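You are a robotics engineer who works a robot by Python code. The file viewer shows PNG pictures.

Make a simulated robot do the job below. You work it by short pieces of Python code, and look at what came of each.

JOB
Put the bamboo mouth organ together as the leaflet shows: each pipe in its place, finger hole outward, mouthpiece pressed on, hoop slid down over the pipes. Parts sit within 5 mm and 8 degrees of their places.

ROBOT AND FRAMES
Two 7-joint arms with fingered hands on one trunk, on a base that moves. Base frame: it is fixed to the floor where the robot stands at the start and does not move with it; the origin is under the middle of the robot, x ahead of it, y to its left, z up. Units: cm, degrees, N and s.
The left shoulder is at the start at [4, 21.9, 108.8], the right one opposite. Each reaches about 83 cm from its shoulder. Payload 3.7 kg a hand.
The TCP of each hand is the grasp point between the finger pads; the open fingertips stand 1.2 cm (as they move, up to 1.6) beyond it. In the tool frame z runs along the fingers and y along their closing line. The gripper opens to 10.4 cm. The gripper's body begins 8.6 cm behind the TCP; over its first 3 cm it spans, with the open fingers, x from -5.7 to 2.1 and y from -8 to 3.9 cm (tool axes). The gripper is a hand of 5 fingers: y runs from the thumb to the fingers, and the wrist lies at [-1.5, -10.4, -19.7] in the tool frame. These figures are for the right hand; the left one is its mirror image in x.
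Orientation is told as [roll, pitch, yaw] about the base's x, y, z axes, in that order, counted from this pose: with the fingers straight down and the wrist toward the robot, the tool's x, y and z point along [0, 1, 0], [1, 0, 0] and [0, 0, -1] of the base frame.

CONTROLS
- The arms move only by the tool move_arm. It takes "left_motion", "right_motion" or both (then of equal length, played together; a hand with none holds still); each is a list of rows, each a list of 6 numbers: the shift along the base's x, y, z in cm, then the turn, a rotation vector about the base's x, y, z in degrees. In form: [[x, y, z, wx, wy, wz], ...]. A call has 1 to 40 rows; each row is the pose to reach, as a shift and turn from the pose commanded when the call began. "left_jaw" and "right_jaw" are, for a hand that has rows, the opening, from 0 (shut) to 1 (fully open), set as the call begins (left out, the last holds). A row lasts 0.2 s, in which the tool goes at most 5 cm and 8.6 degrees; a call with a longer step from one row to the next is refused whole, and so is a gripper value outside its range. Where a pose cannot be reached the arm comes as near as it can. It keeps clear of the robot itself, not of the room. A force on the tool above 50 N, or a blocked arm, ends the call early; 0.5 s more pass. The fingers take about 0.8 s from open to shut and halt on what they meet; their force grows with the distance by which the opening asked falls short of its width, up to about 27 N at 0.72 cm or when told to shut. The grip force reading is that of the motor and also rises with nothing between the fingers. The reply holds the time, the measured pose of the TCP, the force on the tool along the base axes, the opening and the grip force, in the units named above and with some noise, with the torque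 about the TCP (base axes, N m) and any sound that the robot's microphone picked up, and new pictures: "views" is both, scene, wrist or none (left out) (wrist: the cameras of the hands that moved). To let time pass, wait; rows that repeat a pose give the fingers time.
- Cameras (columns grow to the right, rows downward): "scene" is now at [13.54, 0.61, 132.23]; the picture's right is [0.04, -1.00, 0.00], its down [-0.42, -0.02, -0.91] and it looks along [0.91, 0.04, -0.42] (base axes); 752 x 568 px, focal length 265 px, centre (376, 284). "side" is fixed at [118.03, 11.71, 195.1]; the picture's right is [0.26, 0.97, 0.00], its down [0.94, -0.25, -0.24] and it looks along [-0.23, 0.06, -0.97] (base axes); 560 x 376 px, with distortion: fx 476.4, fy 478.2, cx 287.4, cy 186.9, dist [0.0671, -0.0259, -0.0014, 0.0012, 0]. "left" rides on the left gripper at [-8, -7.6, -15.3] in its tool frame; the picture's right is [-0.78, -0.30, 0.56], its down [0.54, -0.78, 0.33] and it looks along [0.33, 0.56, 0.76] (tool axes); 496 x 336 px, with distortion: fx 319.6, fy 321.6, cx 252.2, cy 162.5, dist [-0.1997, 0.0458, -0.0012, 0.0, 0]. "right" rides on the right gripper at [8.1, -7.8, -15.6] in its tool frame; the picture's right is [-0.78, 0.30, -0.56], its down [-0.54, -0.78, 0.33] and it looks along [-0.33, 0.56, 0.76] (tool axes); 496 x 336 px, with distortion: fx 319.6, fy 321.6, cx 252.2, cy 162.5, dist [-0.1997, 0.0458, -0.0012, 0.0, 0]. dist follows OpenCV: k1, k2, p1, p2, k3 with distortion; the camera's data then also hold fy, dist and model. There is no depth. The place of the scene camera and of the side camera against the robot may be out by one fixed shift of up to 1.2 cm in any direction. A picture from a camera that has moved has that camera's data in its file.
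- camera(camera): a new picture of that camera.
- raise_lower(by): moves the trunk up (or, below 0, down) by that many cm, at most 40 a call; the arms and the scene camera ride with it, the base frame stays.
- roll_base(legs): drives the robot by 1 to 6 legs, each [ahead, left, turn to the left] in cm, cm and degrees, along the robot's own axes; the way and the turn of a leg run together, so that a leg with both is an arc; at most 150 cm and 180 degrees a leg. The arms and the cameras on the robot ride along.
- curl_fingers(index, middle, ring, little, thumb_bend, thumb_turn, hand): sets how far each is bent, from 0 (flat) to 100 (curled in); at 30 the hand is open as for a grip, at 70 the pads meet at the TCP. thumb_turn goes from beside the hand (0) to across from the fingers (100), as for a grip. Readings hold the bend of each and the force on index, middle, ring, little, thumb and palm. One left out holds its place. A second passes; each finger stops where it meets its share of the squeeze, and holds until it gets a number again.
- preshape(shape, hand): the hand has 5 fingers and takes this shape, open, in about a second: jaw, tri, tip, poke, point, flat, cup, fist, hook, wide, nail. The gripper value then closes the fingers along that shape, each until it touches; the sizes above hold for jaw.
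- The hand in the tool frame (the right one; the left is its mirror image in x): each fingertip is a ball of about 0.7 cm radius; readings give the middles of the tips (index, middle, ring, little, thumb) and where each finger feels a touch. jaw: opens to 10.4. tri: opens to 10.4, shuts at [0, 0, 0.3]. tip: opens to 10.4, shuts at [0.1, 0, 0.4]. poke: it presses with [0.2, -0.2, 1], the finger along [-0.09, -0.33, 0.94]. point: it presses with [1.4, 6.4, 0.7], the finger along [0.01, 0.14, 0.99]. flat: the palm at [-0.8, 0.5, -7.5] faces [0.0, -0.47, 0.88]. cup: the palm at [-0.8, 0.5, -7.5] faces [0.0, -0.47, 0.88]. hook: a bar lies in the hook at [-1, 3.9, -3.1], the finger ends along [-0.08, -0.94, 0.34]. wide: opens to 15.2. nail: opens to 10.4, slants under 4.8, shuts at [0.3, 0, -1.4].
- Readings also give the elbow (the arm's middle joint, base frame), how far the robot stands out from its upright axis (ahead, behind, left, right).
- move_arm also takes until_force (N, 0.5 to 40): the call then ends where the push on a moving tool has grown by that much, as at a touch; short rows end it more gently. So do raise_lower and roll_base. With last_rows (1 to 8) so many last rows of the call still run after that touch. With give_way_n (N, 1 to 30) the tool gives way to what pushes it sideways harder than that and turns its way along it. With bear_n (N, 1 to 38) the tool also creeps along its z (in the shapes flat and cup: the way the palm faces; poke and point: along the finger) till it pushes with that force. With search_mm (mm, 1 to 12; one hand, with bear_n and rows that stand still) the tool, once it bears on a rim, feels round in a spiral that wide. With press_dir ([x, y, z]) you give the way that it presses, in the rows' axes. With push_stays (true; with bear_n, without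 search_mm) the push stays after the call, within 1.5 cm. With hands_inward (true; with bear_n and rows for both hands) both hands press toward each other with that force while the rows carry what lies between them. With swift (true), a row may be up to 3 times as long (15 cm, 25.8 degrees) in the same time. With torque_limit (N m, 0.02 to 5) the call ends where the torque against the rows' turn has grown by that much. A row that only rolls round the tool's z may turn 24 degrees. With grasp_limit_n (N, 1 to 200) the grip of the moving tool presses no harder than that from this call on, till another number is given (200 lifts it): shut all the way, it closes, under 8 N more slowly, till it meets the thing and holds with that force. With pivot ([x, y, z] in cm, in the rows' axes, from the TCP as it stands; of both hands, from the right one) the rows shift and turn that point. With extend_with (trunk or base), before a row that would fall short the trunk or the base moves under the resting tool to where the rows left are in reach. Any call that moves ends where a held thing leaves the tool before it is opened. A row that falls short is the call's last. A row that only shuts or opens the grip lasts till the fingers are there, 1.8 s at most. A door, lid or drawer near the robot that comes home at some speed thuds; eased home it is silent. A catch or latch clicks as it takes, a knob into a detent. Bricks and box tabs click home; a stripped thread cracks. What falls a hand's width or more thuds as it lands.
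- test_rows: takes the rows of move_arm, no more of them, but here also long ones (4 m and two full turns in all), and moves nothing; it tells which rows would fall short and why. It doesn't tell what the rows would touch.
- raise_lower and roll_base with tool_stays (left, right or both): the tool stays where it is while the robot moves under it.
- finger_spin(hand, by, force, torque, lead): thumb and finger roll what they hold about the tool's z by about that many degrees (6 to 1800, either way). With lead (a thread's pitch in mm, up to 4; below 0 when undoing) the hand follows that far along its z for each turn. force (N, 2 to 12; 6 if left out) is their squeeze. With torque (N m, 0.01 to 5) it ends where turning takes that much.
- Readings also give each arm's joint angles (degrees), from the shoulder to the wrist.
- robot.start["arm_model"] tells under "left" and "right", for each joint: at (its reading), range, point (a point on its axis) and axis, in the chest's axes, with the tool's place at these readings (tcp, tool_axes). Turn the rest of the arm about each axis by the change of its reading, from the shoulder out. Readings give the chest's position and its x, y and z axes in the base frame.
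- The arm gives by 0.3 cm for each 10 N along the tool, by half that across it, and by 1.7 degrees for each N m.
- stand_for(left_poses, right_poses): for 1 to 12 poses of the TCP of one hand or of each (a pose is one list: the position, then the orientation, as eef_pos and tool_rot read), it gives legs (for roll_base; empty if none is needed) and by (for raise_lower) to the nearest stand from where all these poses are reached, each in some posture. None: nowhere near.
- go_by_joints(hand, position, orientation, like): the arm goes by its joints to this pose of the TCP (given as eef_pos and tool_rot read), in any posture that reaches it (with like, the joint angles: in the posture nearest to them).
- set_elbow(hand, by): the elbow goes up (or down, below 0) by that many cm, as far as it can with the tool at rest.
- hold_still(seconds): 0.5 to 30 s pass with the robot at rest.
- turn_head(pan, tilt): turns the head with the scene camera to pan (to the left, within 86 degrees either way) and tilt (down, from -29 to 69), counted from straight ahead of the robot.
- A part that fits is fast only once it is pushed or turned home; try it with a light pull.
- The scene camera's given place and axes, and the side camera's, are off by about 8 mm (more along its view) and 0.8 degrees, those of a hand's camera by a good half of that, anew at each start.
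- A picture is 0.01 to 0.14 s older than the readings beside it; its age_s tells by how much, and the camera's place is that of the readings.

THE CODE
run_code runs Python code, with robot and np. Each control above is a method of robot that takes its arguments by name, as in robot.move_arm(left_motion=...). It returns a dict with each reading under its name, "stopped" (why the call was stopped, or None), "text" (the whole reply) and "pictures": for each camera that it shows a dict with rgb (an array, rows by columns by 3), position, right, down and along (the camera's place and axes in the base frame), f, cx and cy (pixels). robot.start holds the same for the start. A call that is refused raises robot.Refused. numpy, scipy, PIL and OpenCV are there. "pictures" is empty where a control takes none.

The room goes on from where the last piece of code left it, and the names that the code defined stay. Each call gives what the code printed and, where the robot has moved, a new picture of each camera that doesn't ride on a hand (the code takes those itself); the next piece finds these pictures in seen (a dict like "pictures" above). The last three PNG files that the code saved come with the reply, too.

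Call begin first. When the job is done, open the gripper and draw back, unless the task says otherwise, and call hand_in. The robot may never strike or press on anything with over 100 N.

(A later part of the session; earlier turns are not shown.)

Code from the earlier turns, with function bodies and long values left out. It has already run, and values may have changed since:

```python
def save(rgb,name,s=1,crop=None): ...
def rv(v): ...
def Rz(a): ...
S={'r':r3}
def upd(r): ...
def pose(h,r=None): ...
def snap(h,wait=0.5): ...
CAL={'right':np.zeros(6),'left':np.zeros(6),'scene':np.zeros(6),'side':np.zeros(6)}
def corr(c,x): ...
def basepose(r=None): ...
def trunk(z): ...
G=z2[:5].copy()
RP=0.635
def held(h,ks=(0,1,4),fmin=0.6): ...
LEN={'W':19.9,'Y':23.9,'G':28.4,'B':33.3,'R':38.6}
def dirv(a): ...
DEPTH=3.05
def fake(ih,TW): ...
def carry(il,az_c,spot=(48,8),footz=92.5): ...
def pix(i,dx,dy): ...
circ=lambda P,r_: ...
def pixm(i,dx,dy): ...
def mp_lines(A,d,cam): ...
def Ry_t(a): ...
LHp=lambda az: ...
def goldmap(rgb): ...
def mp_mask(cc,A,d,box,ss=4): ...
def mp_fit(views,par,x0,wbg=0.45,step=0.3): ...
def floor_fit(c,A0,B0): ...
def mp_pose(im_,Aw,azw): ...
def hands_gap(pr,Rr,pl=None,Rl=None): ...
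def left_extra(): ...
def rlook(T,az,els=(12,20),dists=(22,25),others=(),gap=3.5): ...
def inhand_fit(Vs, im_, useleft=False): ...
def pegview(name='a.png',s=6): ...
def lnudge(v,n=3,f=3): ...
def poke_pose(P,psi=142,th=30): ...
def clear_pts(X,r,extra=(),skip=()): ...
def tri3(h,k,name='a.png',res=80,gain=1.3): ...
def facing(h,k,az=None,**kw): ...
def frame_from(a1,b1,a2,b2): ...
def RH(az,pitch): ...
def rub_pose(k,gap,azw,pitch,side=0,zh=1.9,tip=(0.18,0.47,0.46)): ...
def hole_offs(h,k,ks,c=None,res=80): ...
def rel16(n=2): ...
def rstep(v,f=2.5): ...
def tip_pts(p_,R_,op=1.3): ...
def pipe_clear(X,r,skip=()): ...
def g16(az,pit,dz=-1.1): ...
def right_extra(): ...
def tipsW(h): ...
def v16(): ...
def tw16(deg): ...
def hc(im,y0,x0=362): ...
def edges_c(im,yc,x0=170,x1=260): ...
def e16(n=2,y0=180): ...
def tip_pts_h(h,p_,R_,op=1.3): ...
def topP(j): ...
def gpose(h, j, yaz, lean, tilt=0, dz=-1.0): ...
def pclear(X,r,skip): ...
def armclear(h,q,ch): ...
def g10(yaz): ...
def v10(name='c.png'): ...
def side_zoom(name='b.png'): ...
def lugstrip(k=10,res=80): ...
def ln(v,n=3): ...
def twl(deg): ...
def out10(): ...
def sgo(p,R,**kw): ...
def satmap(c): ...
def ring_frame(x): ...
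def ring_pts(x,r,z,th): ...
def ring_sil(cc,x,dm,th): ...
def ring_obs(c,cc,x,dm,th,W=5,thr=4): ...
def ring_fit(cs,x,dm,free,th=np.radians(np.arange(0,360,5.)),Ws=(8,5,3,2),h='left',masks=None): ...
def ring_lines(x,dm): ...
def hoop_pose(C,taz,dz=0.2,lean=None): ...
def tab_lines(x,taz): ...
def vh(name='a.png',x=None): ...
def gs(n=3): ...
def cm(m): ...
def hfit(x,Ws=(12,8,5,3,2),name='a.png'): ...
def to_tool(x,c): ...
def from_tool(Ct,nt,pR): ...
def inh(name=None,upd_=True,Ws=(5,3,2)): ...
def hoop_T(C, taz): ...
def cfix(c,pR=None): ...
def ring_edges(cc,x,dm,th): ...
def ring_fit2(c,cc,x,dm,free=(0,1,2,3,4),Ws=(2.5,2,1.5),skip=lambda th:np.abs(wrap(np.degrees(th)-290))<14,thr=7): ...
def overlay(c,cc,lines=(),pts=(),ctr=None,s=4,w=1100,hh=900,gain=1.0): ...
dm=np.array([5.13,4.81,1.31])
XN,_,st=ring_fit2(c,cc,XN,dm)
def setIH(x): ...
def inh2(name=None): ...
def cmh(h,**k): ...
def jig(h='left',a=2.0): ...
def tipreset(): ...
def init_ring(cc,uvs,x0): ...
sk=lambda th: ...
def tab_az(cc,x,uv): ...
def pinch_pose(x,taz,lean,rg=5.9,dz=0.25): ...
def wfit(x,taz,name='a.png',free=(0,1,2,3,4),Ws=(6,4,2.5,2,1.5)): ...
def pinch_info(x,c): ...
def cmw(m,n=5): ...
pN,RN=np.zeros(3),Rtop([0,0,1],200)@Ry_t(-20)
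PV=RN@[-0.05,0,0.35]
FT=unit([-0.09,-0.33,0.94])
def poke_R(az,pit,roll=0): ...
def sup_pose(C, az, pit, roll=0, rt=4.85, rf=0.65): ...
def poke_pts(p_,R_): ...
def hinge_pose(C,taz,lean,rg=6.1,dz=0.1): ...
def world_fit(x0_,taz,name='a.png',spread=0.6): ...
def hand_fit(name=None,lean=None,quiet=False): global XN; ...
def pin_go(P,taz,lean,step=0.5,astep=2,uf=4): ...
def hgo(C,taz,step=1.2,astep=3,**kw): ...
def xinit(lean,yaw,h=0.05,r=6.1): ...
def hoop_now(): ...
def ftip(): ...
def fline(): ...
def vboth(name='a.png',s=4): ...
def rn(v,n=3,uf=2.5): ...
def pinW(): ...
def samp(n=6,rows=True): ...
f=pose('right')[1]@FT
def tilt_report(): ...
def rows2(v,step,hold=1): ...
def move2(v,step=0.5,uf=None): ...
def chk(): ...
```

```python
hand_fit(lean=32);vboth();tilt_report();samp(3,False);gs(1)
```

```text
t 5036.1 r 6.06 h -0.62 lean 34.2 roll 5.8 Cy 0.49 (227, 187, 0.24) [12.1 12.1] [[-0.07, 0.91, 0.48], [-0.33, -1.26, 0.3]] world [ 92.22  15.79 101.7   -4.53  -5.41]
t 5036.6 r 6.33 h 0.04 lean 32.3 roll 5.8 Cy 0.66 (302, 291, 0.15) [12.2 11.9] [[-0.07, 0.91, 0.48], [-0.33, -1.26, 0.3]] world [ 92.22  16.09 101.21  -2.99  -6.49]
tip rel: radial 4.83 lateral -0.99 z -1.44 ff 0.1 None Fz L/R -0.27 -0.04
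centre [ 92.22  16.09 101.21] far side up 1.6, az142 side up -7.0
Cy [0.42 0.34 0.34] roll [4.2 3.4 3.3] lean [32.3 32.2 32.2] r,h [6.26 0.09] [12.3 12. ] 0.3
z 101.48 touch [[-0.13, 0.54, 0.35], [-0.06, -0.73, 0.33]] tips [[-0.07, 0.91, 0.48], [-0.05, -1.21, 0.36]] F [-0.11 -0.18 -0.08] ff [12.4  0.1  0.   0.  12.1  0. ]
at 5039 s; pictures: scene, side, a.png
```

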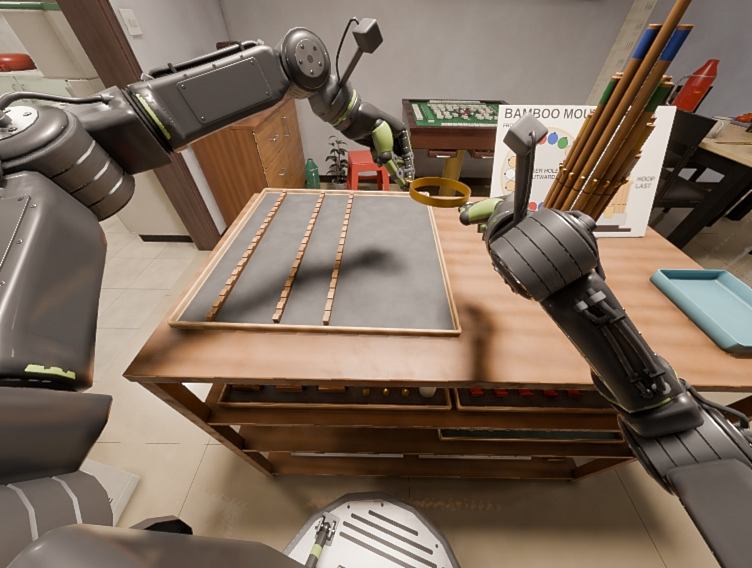

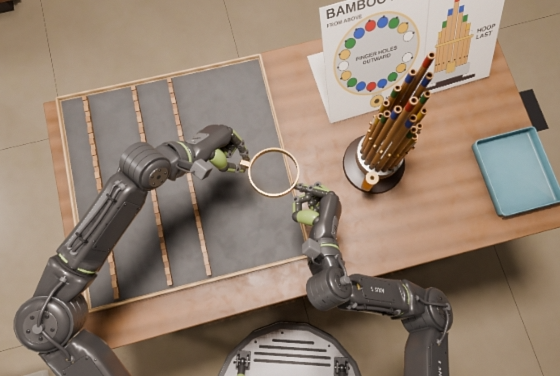

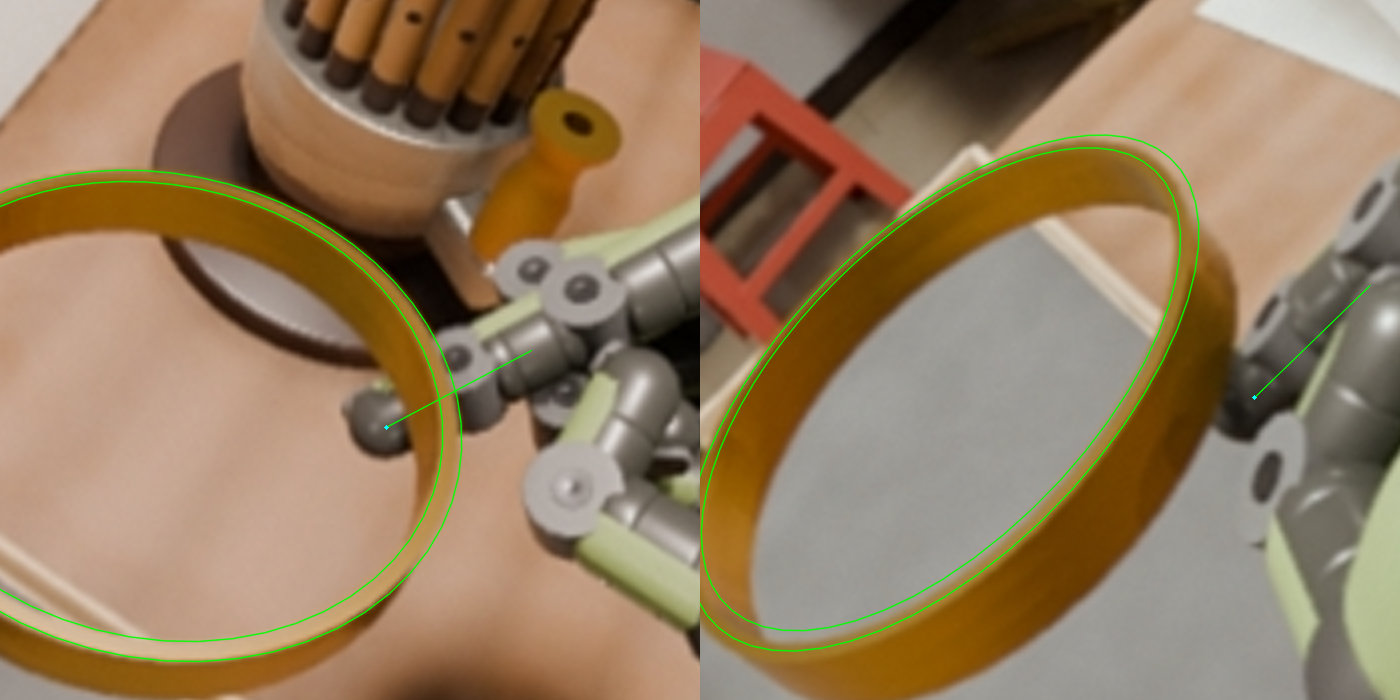

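```python
def hand_fit(name=None,lean=None,quiet=False):
    global XN
    c=snap('left');S['c']=c;cc=cfix(c);best=None
    l0=S.get('hf',{}).get('lean',20) if lean is None else lean
    def xi(l,y,ro):
        Rr=rv(dirv(20)*(l-20)*-1)@Rz(y)@rv(dirv(290)*ro);C=PV-Rr@(6.27*dirv(290)+[0,0,0.07]);n=Rr[:,2];w=np.cross([0,0,1.],n);w=w/(np.linalg.norm(w)+1e-9)*np.degrees(np.arccos(np.clip(n[2],-1,1)));return np.r_[C,w[:2]]
    for starts in ([XN],[xi(l0+l,y,ro) for l in (0,-3,3) for y in (0,-2.5,2.5,-5,5,-8,8) for ro in (0,-4,4)]):
        for x0_ in starts:
            x,_,st=ring_fit2(c,cc,x0_,dm,Ws=(3.5,2.5,1.5))
            if best is None or st[1]>best[1][1]: best=(x,st)
            if st[1]>S.get('need',265): break
        if best[1][1]>S.get('need',265): break
    x,st=best;C,Rr=ring_frame(x);Ct,nt=RN.T@C,RN.T@Rr[:,2];v=np.array([-0.05,0,0.35])-Ct;h=v@nt
    S['hf']=dict(x=x,st=st,r=np.linalg.norm(v-h*nt),h=h,lean=np.degrees(np.arctan2(-nt[0],-nt[2])),roll=np.degrees(np.arcsin(nt[1])),cy=Ct[1])
    if st[1]>0.68*S.get('need',265): XN=x;setIH(x)
    if not quiet: print('t',S['r']['t'],'r %.2f h %.2f lean %.1f roll %.1f Cy %.2f'%tuple(S['hf'][k] for k in ('r','h','lean','roll','cy')),st,np.array(S['r']['left_finger forces'])[[0,4]],np.array(S['r']['left_fingertips'])[[0,4]].tolist(),'R',S['r']['right_finger forces'][0])
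    if name: save(overlay(c,cc,ring_lines(x,dm)[1::2],ctr=x[:3]+1.5*dirv(290),s=4.5,w=1150,hh=900),name)
    return x
upd(robot.raise_lower(by=-7));hand_fit()
rn(-0.3*dirv(52.6)+[0,0,0.1]);hand_fit()
upd(robot.move_arm(left_motion=[[0,0,0,0,0,0]]*5,left_jaw=0.0,grasp_limit_n=4));hand_fit()
for dz in (2,2,-2,-2,3,-3):
    upd(robot.raise_lower(by=dz));hand_fit()
for dz in (1.5,-1.5): move2([0,0,dz]);hand_fit()
```

```text
t 5041.0 r 6.23 h 0.09 lean 32.8 roll 1.9 Cy 0.11 (316, 314, 0.12) [12.2 12. ] [[-0.07, 0.91, 0.48], [-0.03, -1.24, 0.34]] R 0.2
t 5042.6 r 6.21 h 0.11 lean 31.9 roll 1.3 Cy 0.06 (315, 312, 0.12) [12.3 12.1] [[-0.07, 0.91, 0.48], [-0.03, -1.24, 0.34]] R 0.5
t 5044.4 r 6.23 h 0.18 lean 30.9 roll -2.2 Cy -0.15 (294, 293, 0.12) [4.6 4.5] [[-0.12, 1.07, 0.41], [0.17, -1.28, 0.41]] R 0.6
t 5045.9 r 6.23 h 0.16 lean 31.4 roll -0.0 Cy 0.04 (305, 302, 0.12) [4.4 4.3] [[-0.12, 1.07, 0.41], [0.01, -1.32, 0.22]] R 0.4
t 5047.4 r 6.22 h 0.17 lean 31.2 roll 0.2 Cy -0.13 (299, 296, 0.12) [4.4 4.3] [[-0.12, 1.07, 0.41], [0.01, -1.32, 0.22]] R 0.4
t 5048.8 r 6.23 h 0.17 lean 31.1 roll 0.1 Cy -0.04 (301, 300, 0.13) [4.4 4.4] [[-0.12, 1.07, 0.41], [0.01, -1.32, 0.22]] R 0.3
t 5050.2 r 6.26 h 0.15 lean 31.2 roll 2.1 Cy -0.03 (309, 307, 0.13) [4.4 4.5] [[-0.12, 1.07, 0.41], [0.01, -1.32, 0.22]] R 0.4
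t 5051.8 r 6.24 h 0.16 lean 31.0 roll 1.6 Cy -0.04 (310, 307, 0.12) [4.6 4.5] [[-0.12, 1.07, 0.41], [0.01, -1.32, 0.22]] R 0.3
t 5053.4 r 6.23 h 0.16 lean 31.1 roll 1.6 Cy -0.01 (311, 308, 0.13) [4.5 4.4] [[-0.12, 1.07, 0.41], [0.01, -1.32, 0.22]] R 0.4
t 5055.2 r 6.24 h 0.16 lean 31.2 roll 1.7 Cy 0.14 (306, 302, 0.12) [4.5 4.4] [[-0.12, 1.07, 0.41], [0.01, -1.32, 0.22]] R 0.4
t 5056.5 r 6.22 h 0.16 lean 30.6 roll 1.5 Cy -0.22 (310, 310, 0.12) [4.5 4.5] [[-0.12, 1.07, 0.41], [0.01, -1.32, 0.22]] R 0.4
at 5057 s; pictures: scene, side
```

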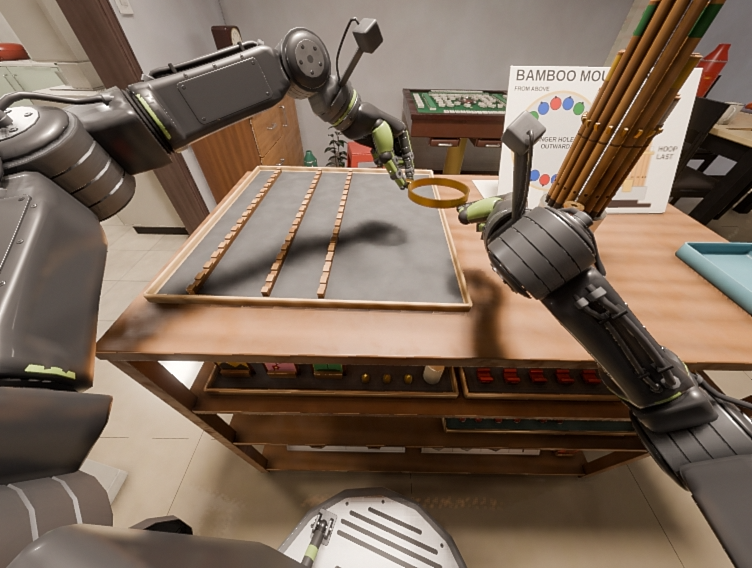

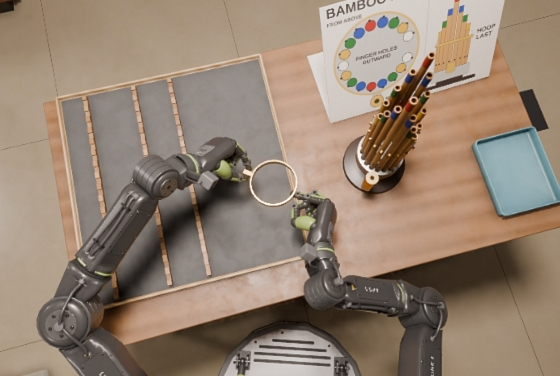

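```python
def chk():
    hand_fit();h=S['hf'];x=hoop_now();v=ftip()-x[:3];a,b=tilt_report()
    print('   tip radial %.2f lateral %.2f z %.2f'%(v@dirv(52.6),v@dirv(142.6),v[2]),'chest z',S['r']['chest position'][2])
    assert h['st'][1]>0.75*S.get('need',265) and abs(h['h'])<0.35 and 5.9<h['r']<6.55 and abs(a)<7 and v@dirv(52.6)<5.3 and abs(v@dirv(142.6))<1.5 and held('left',(0,4),3) and S['r']['right_finger forces'][0]>0.05
for dz in (3.3,3.3,3.3): move2([0,0,dz]);chk()
print(S['r']['left_joint angles'],S['r']['right_joint angles'],S['r']['left_elbow'],S['r']['right_elbow'])
vboth()
```

```text
t 5059.1 r 6.24 h 0.15 lean 30.9 roll 1.7 Cy 0.07 (310, 305, 0.12) [4.5 4.5] [[-0.12, 1.07, 0.41], [0.01, -1.32, 0.22]] R 0.2
centre [92.72 15.53 97.69] far side up 2.6, az142 side up -2.9
   tip radial 4.88 lateral -0.16 z -1.61 chest z 95.87
t 5061.6 r 6.23 h 0.15 lean 30.4 roll 1.8 Cy -0.09 (303, 298, 0.12) [4.5 4.5] [[-0.12, 1.07, 0.41], [0.01, -1.32, 0.22]] R 0.4
centre [ 92.77  15.61 101.03] far side up 3.2, az142 side up -2.9
   tip radial 4.53 lateral -0.30 z -1.71 chest z 95.76
t 5064.1 r 6.23 h 0.16 lean 30.8 roll 1.6 Cy -0.09 (308, 304, 0.13) [4.5 4.4] [[-0.12, 1.07, 0.41], [0.01, -1.32, 0.22]] R 0.4
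centre [ 92.69  15.56 104.13] far side up 2.7, az142 side up -2.7
   tip radial 4.79 lateral -0.35 z -1.40 chest z 96.17
[118.1, 35.5, -93.1, 60.8, 123.7, -69.4, 23.5] [79.7, 11.9, -50.1, 109.7, 21.2, -100.4, 125.6] [110.78, -23.18, 108.54] [124.69, 41.38, 91.74]
t 5064.6 r 6.23 h 0.16 lean 30.8 roll 1.6 Cy -0.10 (309, 305, 0.12) [4.5 4.4] [[-0.12, 1.07, 0.41], [0.01, -1.32, 0.22]] R 0.4
tip rel: radial 4.79 lateral -0.33 z -1.41 ff 0.5 [[0.96, 0.24, -0.47], None, None, None, None] Fz L/R -0.12 -0.31
at 5065 s; pictures: scene, side, a.png
```

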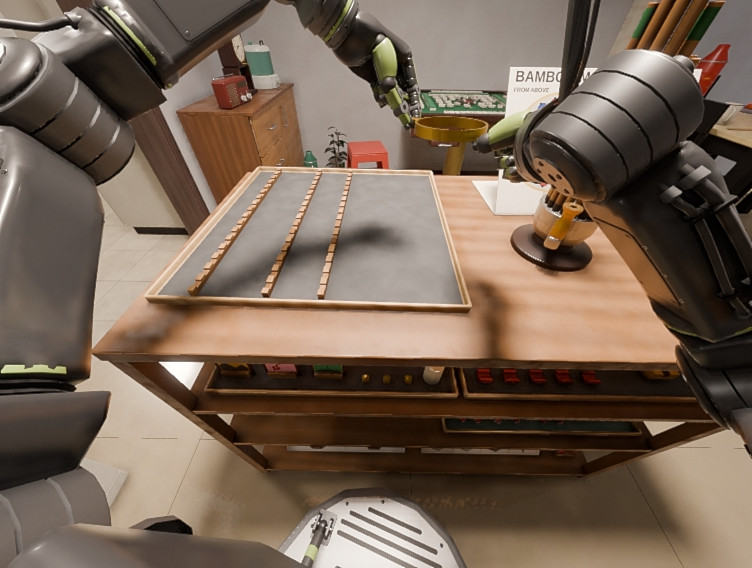

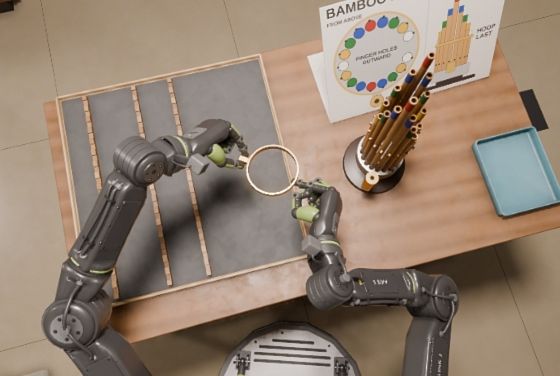

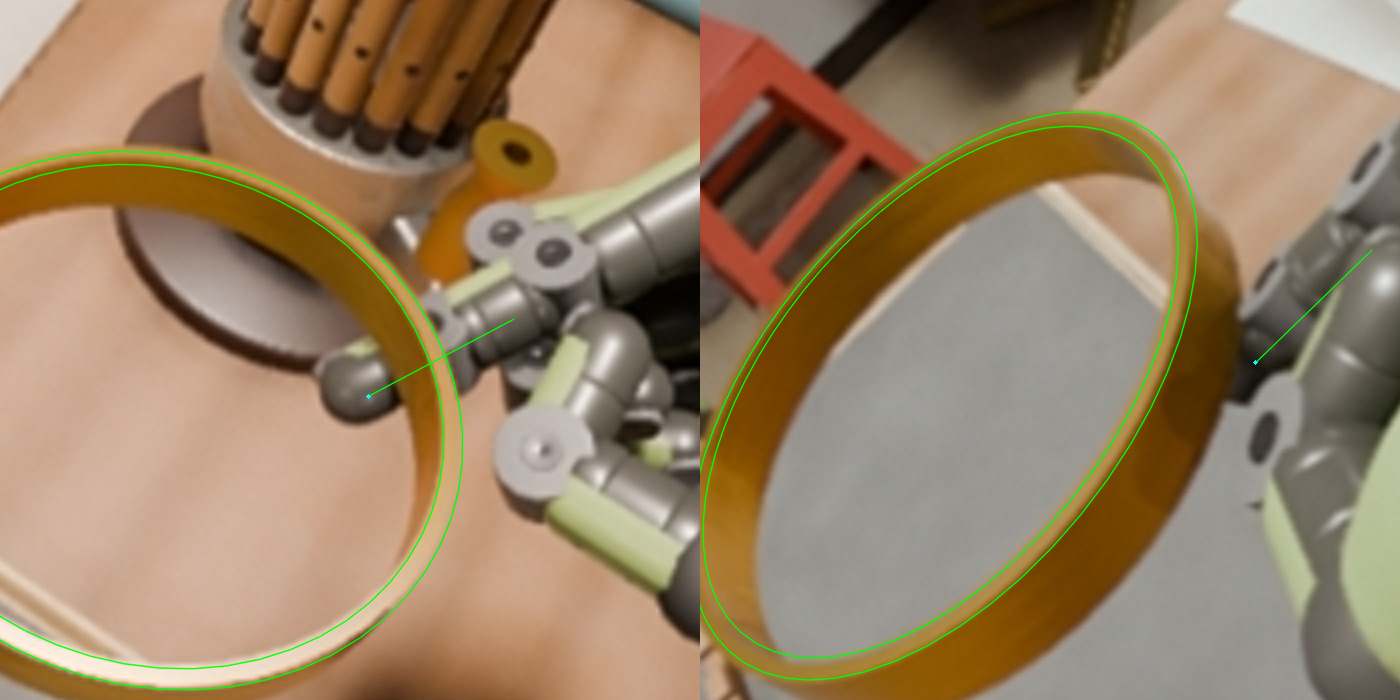

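```python
def lroll(deg):
    p,R=pose('left');w=dirv(52.6)*deg
    return upd(robot.move_arm(left_motion=[[0,0,0]+[float(x*t) for x in w] for t in (0.33,0.66,1,1)],pivot=[float(x) for x in R@[-0.05,0,0.35]]))
lroll(2.7);rn([0,0,-0.45]+0.15*dirv(142.6));chk()
for dz in (9,9): upd(robot.raise_lower(by=dz));chk()
trunk(123.3);chk();print(basepose(),S['r']['trunk travel left (down, up)'])
X,r=poke_pts(*pose('right'));print('right lowest',(X[:,2]-r).min(),'left',pinW())
vboth()
```

```text
t 5067.9 r 6.23 h 0.17 lean 33.3 roll 1.4 Cy 0.01 (305, 292, 0.13) [4.5 4.4] [[-0.12, 1.07, 0.41], [0.01, -1.32, 0.22]] R 0.6
centre [ 92.63  15.57 103.97] far side up 0.3, az142 side up 0.0
   tip radial 4.97 lateral -0.13 z -1.67 chest z 96.17
t 5070.0 r 6.23 h 0.17 lean 33.3 roll 1.4 Cy 0.05 (304, 297, 0.13) [4.5 4.5] [[-0.12, 1.07, 0.41], [0.01, -1.32, 0.22]] R 0.3
centre [ 92.65  15.66 112.89] far side up 0.4, az142 side up 0.1
   tip radial 4.91 lateral -0.16 z -1.72 chest z 104.87
t 5072.2 r 6.23 h 0.16 lean 33.8 roll 1.3 Cy 0.03 (301, 291, 0.15) [4.5 4.4] [[-0.12, 1.07, 0.41], [0.01, -1.32, 0.22]] R 0.4
centre [ 92.55  15.64 122.05] far side up -0.2, az142 side up 0.2
   tip radial 5.06 lateral 0.04 z -2.03 chest z 113.66
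t 5074.4 r 6.23 h 0.17 lean 33.5 roll 1.4 Cy 0.01 (299, 286, 0.14) [4.5 4.4] [[-0.12, 1.07, 0.41], [0.01, -1.32, 0.22]] R 0.3
centre [ 92.5   15.64 131.12] far side up 0.1, az142 side up 0.2
   tip radial 4.96 lateral -0.09 z -1.80 chest z 122.87
[149.3    5.18 161.8 ] [-46.9, 0.2]
right lowest 126.45197666660208 left [ 89.    10.49 131.27]
t 5074.9 r 6.23 h 0.17 lean 33.4 roll 1.4 Cy 0.00 (298, 283, 0.13) [4.4 4.5] [[-0.12, 1.07, 0.41], [0.01, -1.32, 0.22]] R 0.4
tip rel: radial 4.66 lateral -0.49 z -1.51 ff 0.4 [[0.95, -0.09, -0.63], None, None, None, None] Fz L/R -0.66 -0.41
at 5075 s; pictures: scene, side, a.png
```

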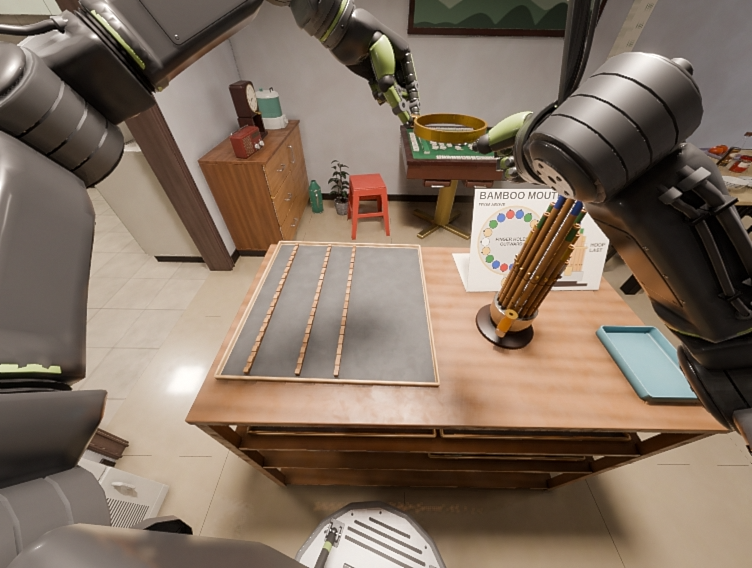

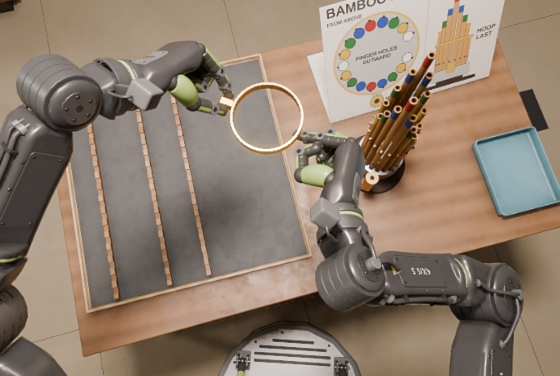

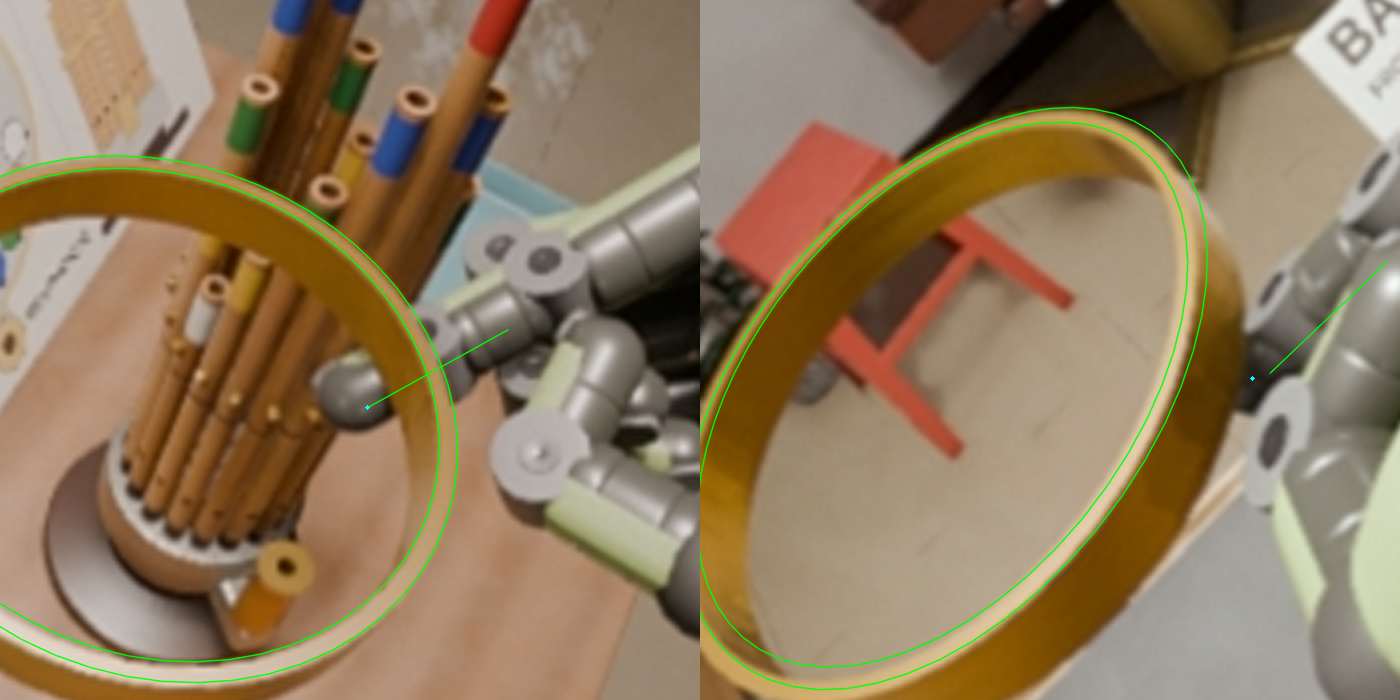

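```python
C0=hoop_now()[:3];X,r=poke_pts(*pose('right'));Y,s_=tip_pts_h('left',*pose('left'),0.45)
path=[C0[:2],np.array([96.5,C0[1]+3]),np.array([96.5,44.5]),G[:2]]
print([min(min(pclear(Z+np.r_[a+(b-a)*t-C0[:2],0],rr_,5)[0] for Z,rr_ in ((X,r),(Y,s_))) for t in np.linspace(0,1,25)) for a,b in zip(path[:-1],path[1:])])
def bshift(v,uf=8):
    d=Rz(-basepose()[2])@np.r_[v[:2],0];r=upd(robot.roll_base(legs=[[float(d[0]),float(d[1]),0]],until_force=uf));assert not r['stopped'],r['stopped'];return r
bshift(path[1]-C0[:2]);chk()
S['need']=240
bshift(np.array([96.5,30])-hoop_now()[:2]);chk();print(basepose())
vboth()
```

```text
[9.0, 3.24, 3.26]
t 5078.2 r 6.22 h 0.17 lean 33.4 roll 1.3 Cy -0.11 (310, 300, 0.14) [4.5 4.4] [[-0.12, 1.07, 0.41], [0.01, -1.32, 0.22]] R 0.4
centre [ 96.55  18.43 131.17] far side up 0.2, az142 side up 0.1
   tip radial 4.80 lateral -0.23 z -1.78 chest z 122.91
t 5081.6 r 6.23 h 0.16 lean 33.7 roll 1.1 Cy -0.09 (300, 280, 0.17) [4.5 4.3] [[-0.12, 1.07, 0.41], [0.01, -1.32, 0.22]] R 0.5
centre [ 96.57  30.27 131.14] far side up -0.1, az142 side up 0.3
   tip radial 4.80 lateral -0.06 z -1.79 chest z 122.88
[153.66  19.53 161.7 ]
t 5082.1 r 6.23 h 0.17 lean 33.6 roll 1.1 Cy -0.09 (298, 277, 0.17) [4.5 4.3] [[-0.12, 1.07, 0.41], [0.01, -1.32, 0.22]] R 0.6
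tip rel: radial 4.76 lateral -0.21 z -1.86 ff 0.4 [[0.95, 0.2, -0.49], None, None, None, None] Fz L/R 0.15 -0.86
at 5083 s; pictures: scene, side, a.png
```

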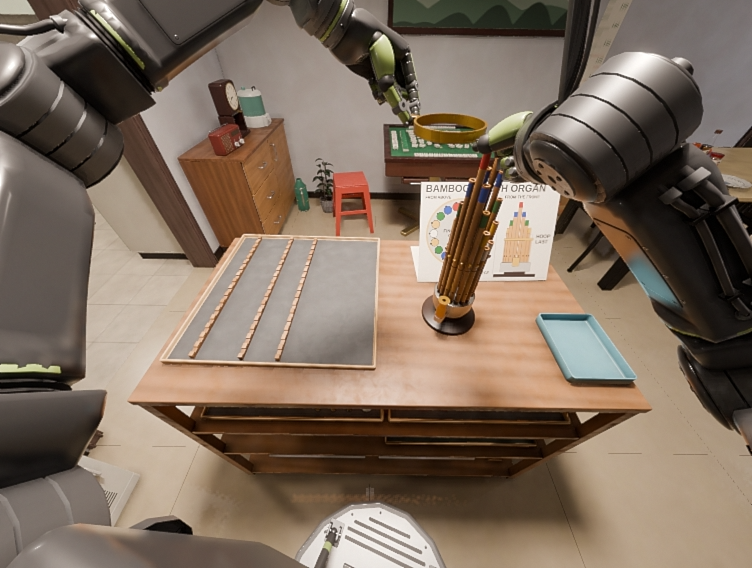

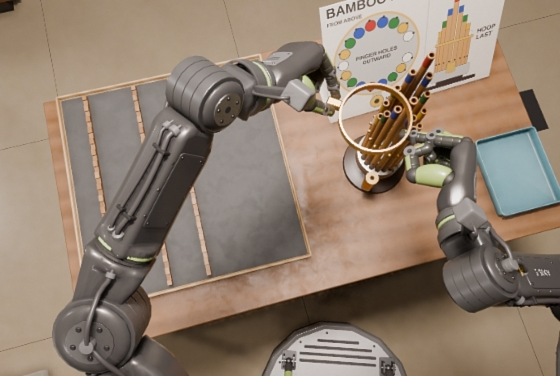

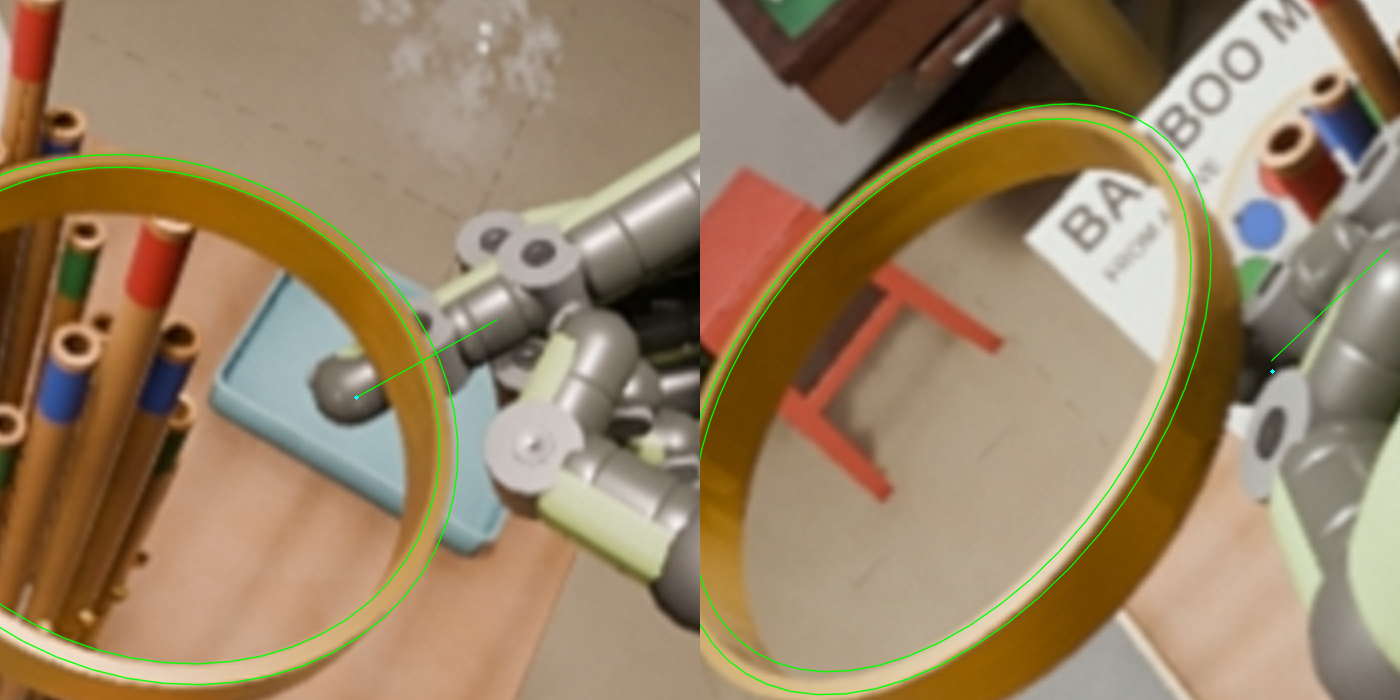

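```python
bshift(np.array([95.5,43.5])-hoop_now()[:2]);chk()
bshift(G[:2]-hoop_now()[:2]);chk();print(basepose())
TOPS=np.array([topP(j) for j in range(1,18)])
cl=S['c'];cr=snap('right')
save(overlay(cl,corr(cl,CAL['left']),[],TOPS,ctr=hoop_now()[:3],s=4,w=1200,hh=1100),'a.png')
save(overlay(cr,corr(cr,CAL['right']),[],TOPS,ctr=hoop_now()[:3],s=3.2,w=1200,hh=1070),'b.png')
```

```text
t 5087.0 r 6.22 h 0.16 lean 33.8 roll 1.1 Cy -0.01 (306, 295, 0.15) [4.5 4.5] [[-0.12, 1.07, 0.41], [0.01, -1.32, 0.22]] R 0.2
centre [ 95.23  43.08 131.2 ] far side up -0.2, az142 side up 0.3
   tip radial 4.93 lateral 0.03 z -1.71 chest z 122.95
t 5089.5 r 6.21 h 0.16 lean 33.0 roll 1.1 Cy -0.23 (302, 290, 0.15) [4.4 4.5] [[-0.12, 1.07, 0.41], [0.01, -1.32, 0.22]] R 0.6
centre [ 91.78  40.55 131.25] far side up 0.6, az142 side up 0.3
   tip radial 4.69 lateral -0.26 z -1.66 chest z 122.85
[148.48  29.57 161.8 ]
at 5090 s; pictures: scene, side, a.png, b.png
```

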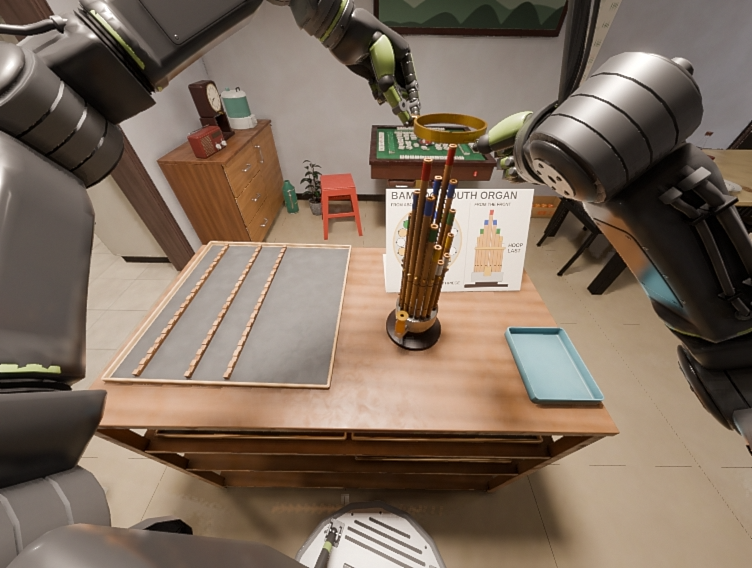

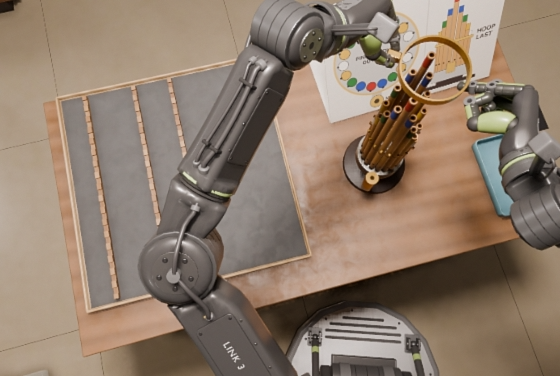

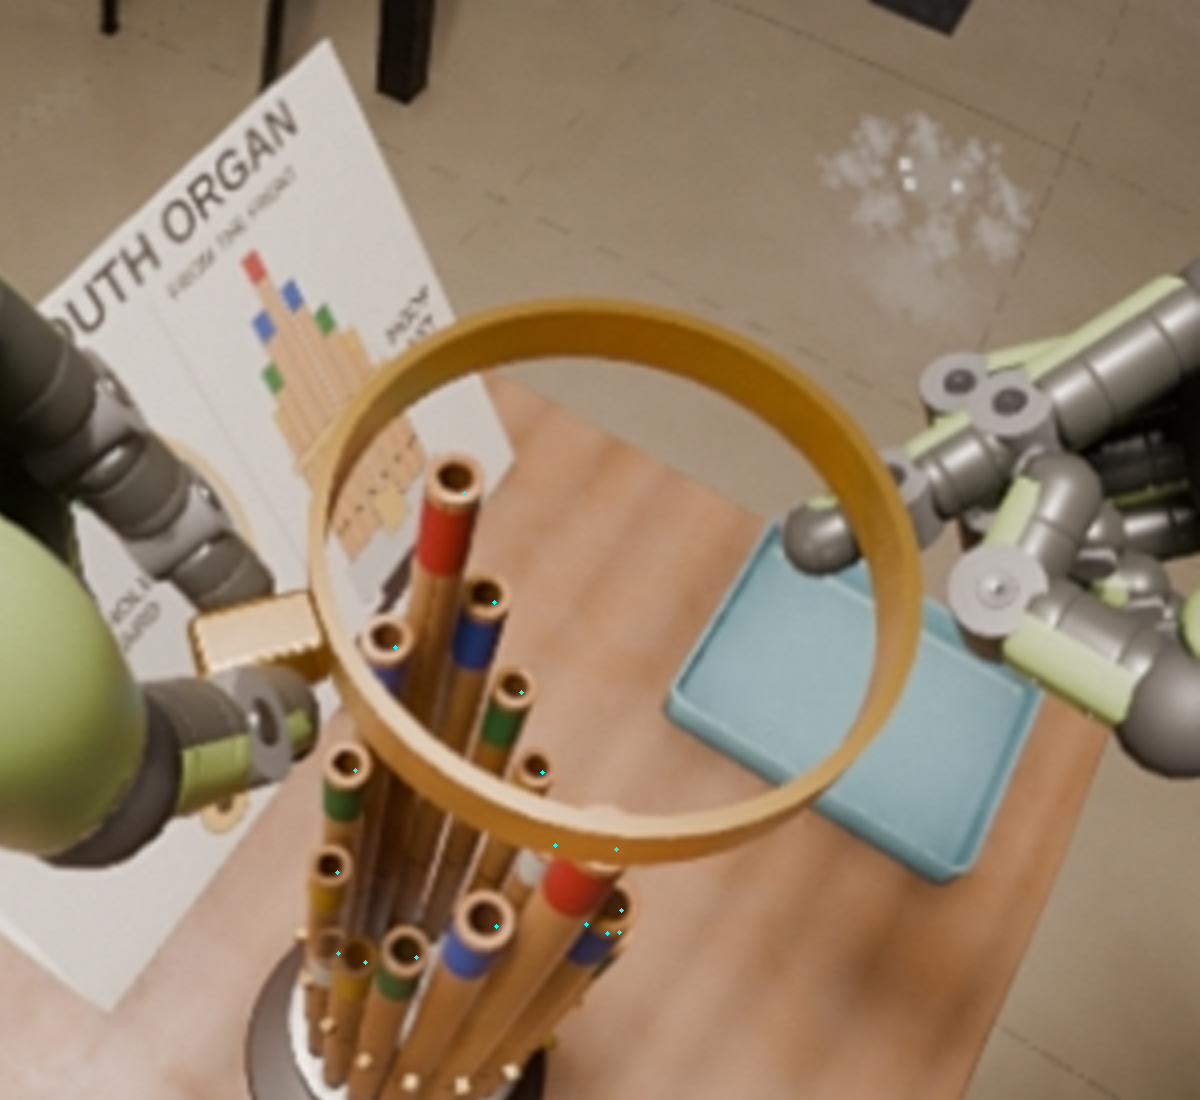

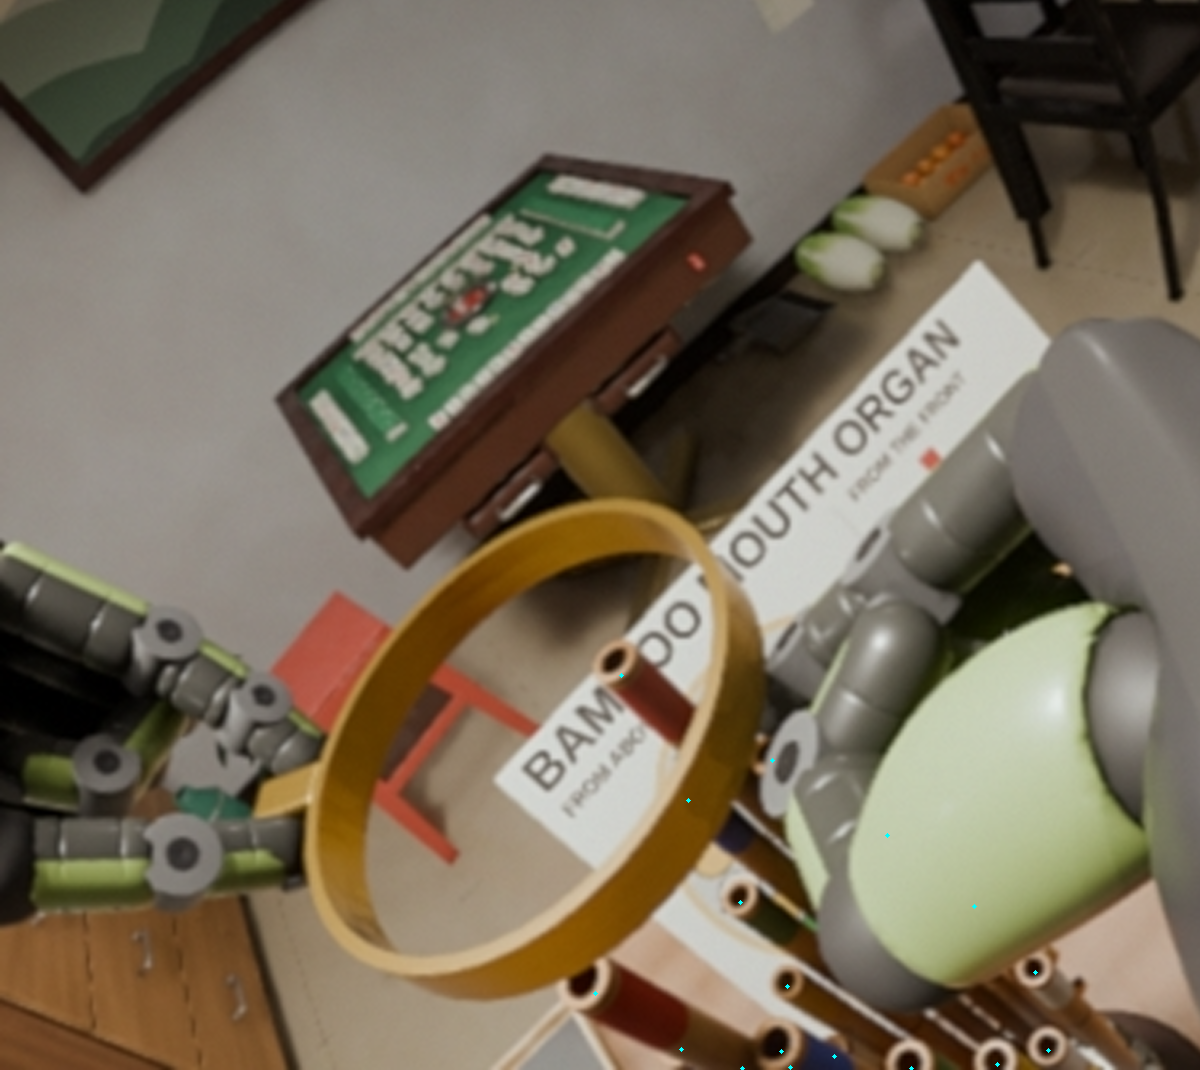

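```python
print(dm,G,LEN,DEPTH,RP)
chk()
c=S['c'];cc=corr(c,CAL['left']);x=hoop_now()
th=np.radians(np.arange(0,361,20.))
L=[T+0.62*np.stack([np.cos(th),np.sin(th),0*th],1) for T in TOPS]
save(overlay(c,cc,[],[],ctr=x[:3],s=3,w=1488,hh=1008),'a.png')
save(overlay(c,cc,L+ring_lines(x,dm)[1::2],[ftip()],ctr=x[:3],s=3,w=1488,hh=1008),'b.png')
```

```text
[5.13 4.81 1.31] [91.5  40.65 91.67  4.08 52.6 ] {'W': 19.9, 'Y': 23.9, 'G': 28.4, 'B': 33.3, 'R': 38.6} 3.05 0.635
t 5090.5 r 6.23 h 0.15 lean 34.1 roll 1.2 Cy 0.06 (302, 294, 0.17) [4.5 4.3] [[-0.12, 1.07, 0.41], [0.01, -1.32, 0.22]] R 0.3
centre [ 91.54  40.73 131.16] far side up -0.3, az142 side up 0.3
   tip radial 4.76 lateral 0.07 z -1.81 chest z 122.85
at 5091 s; pictures: scene, side, a.png, b.png
```

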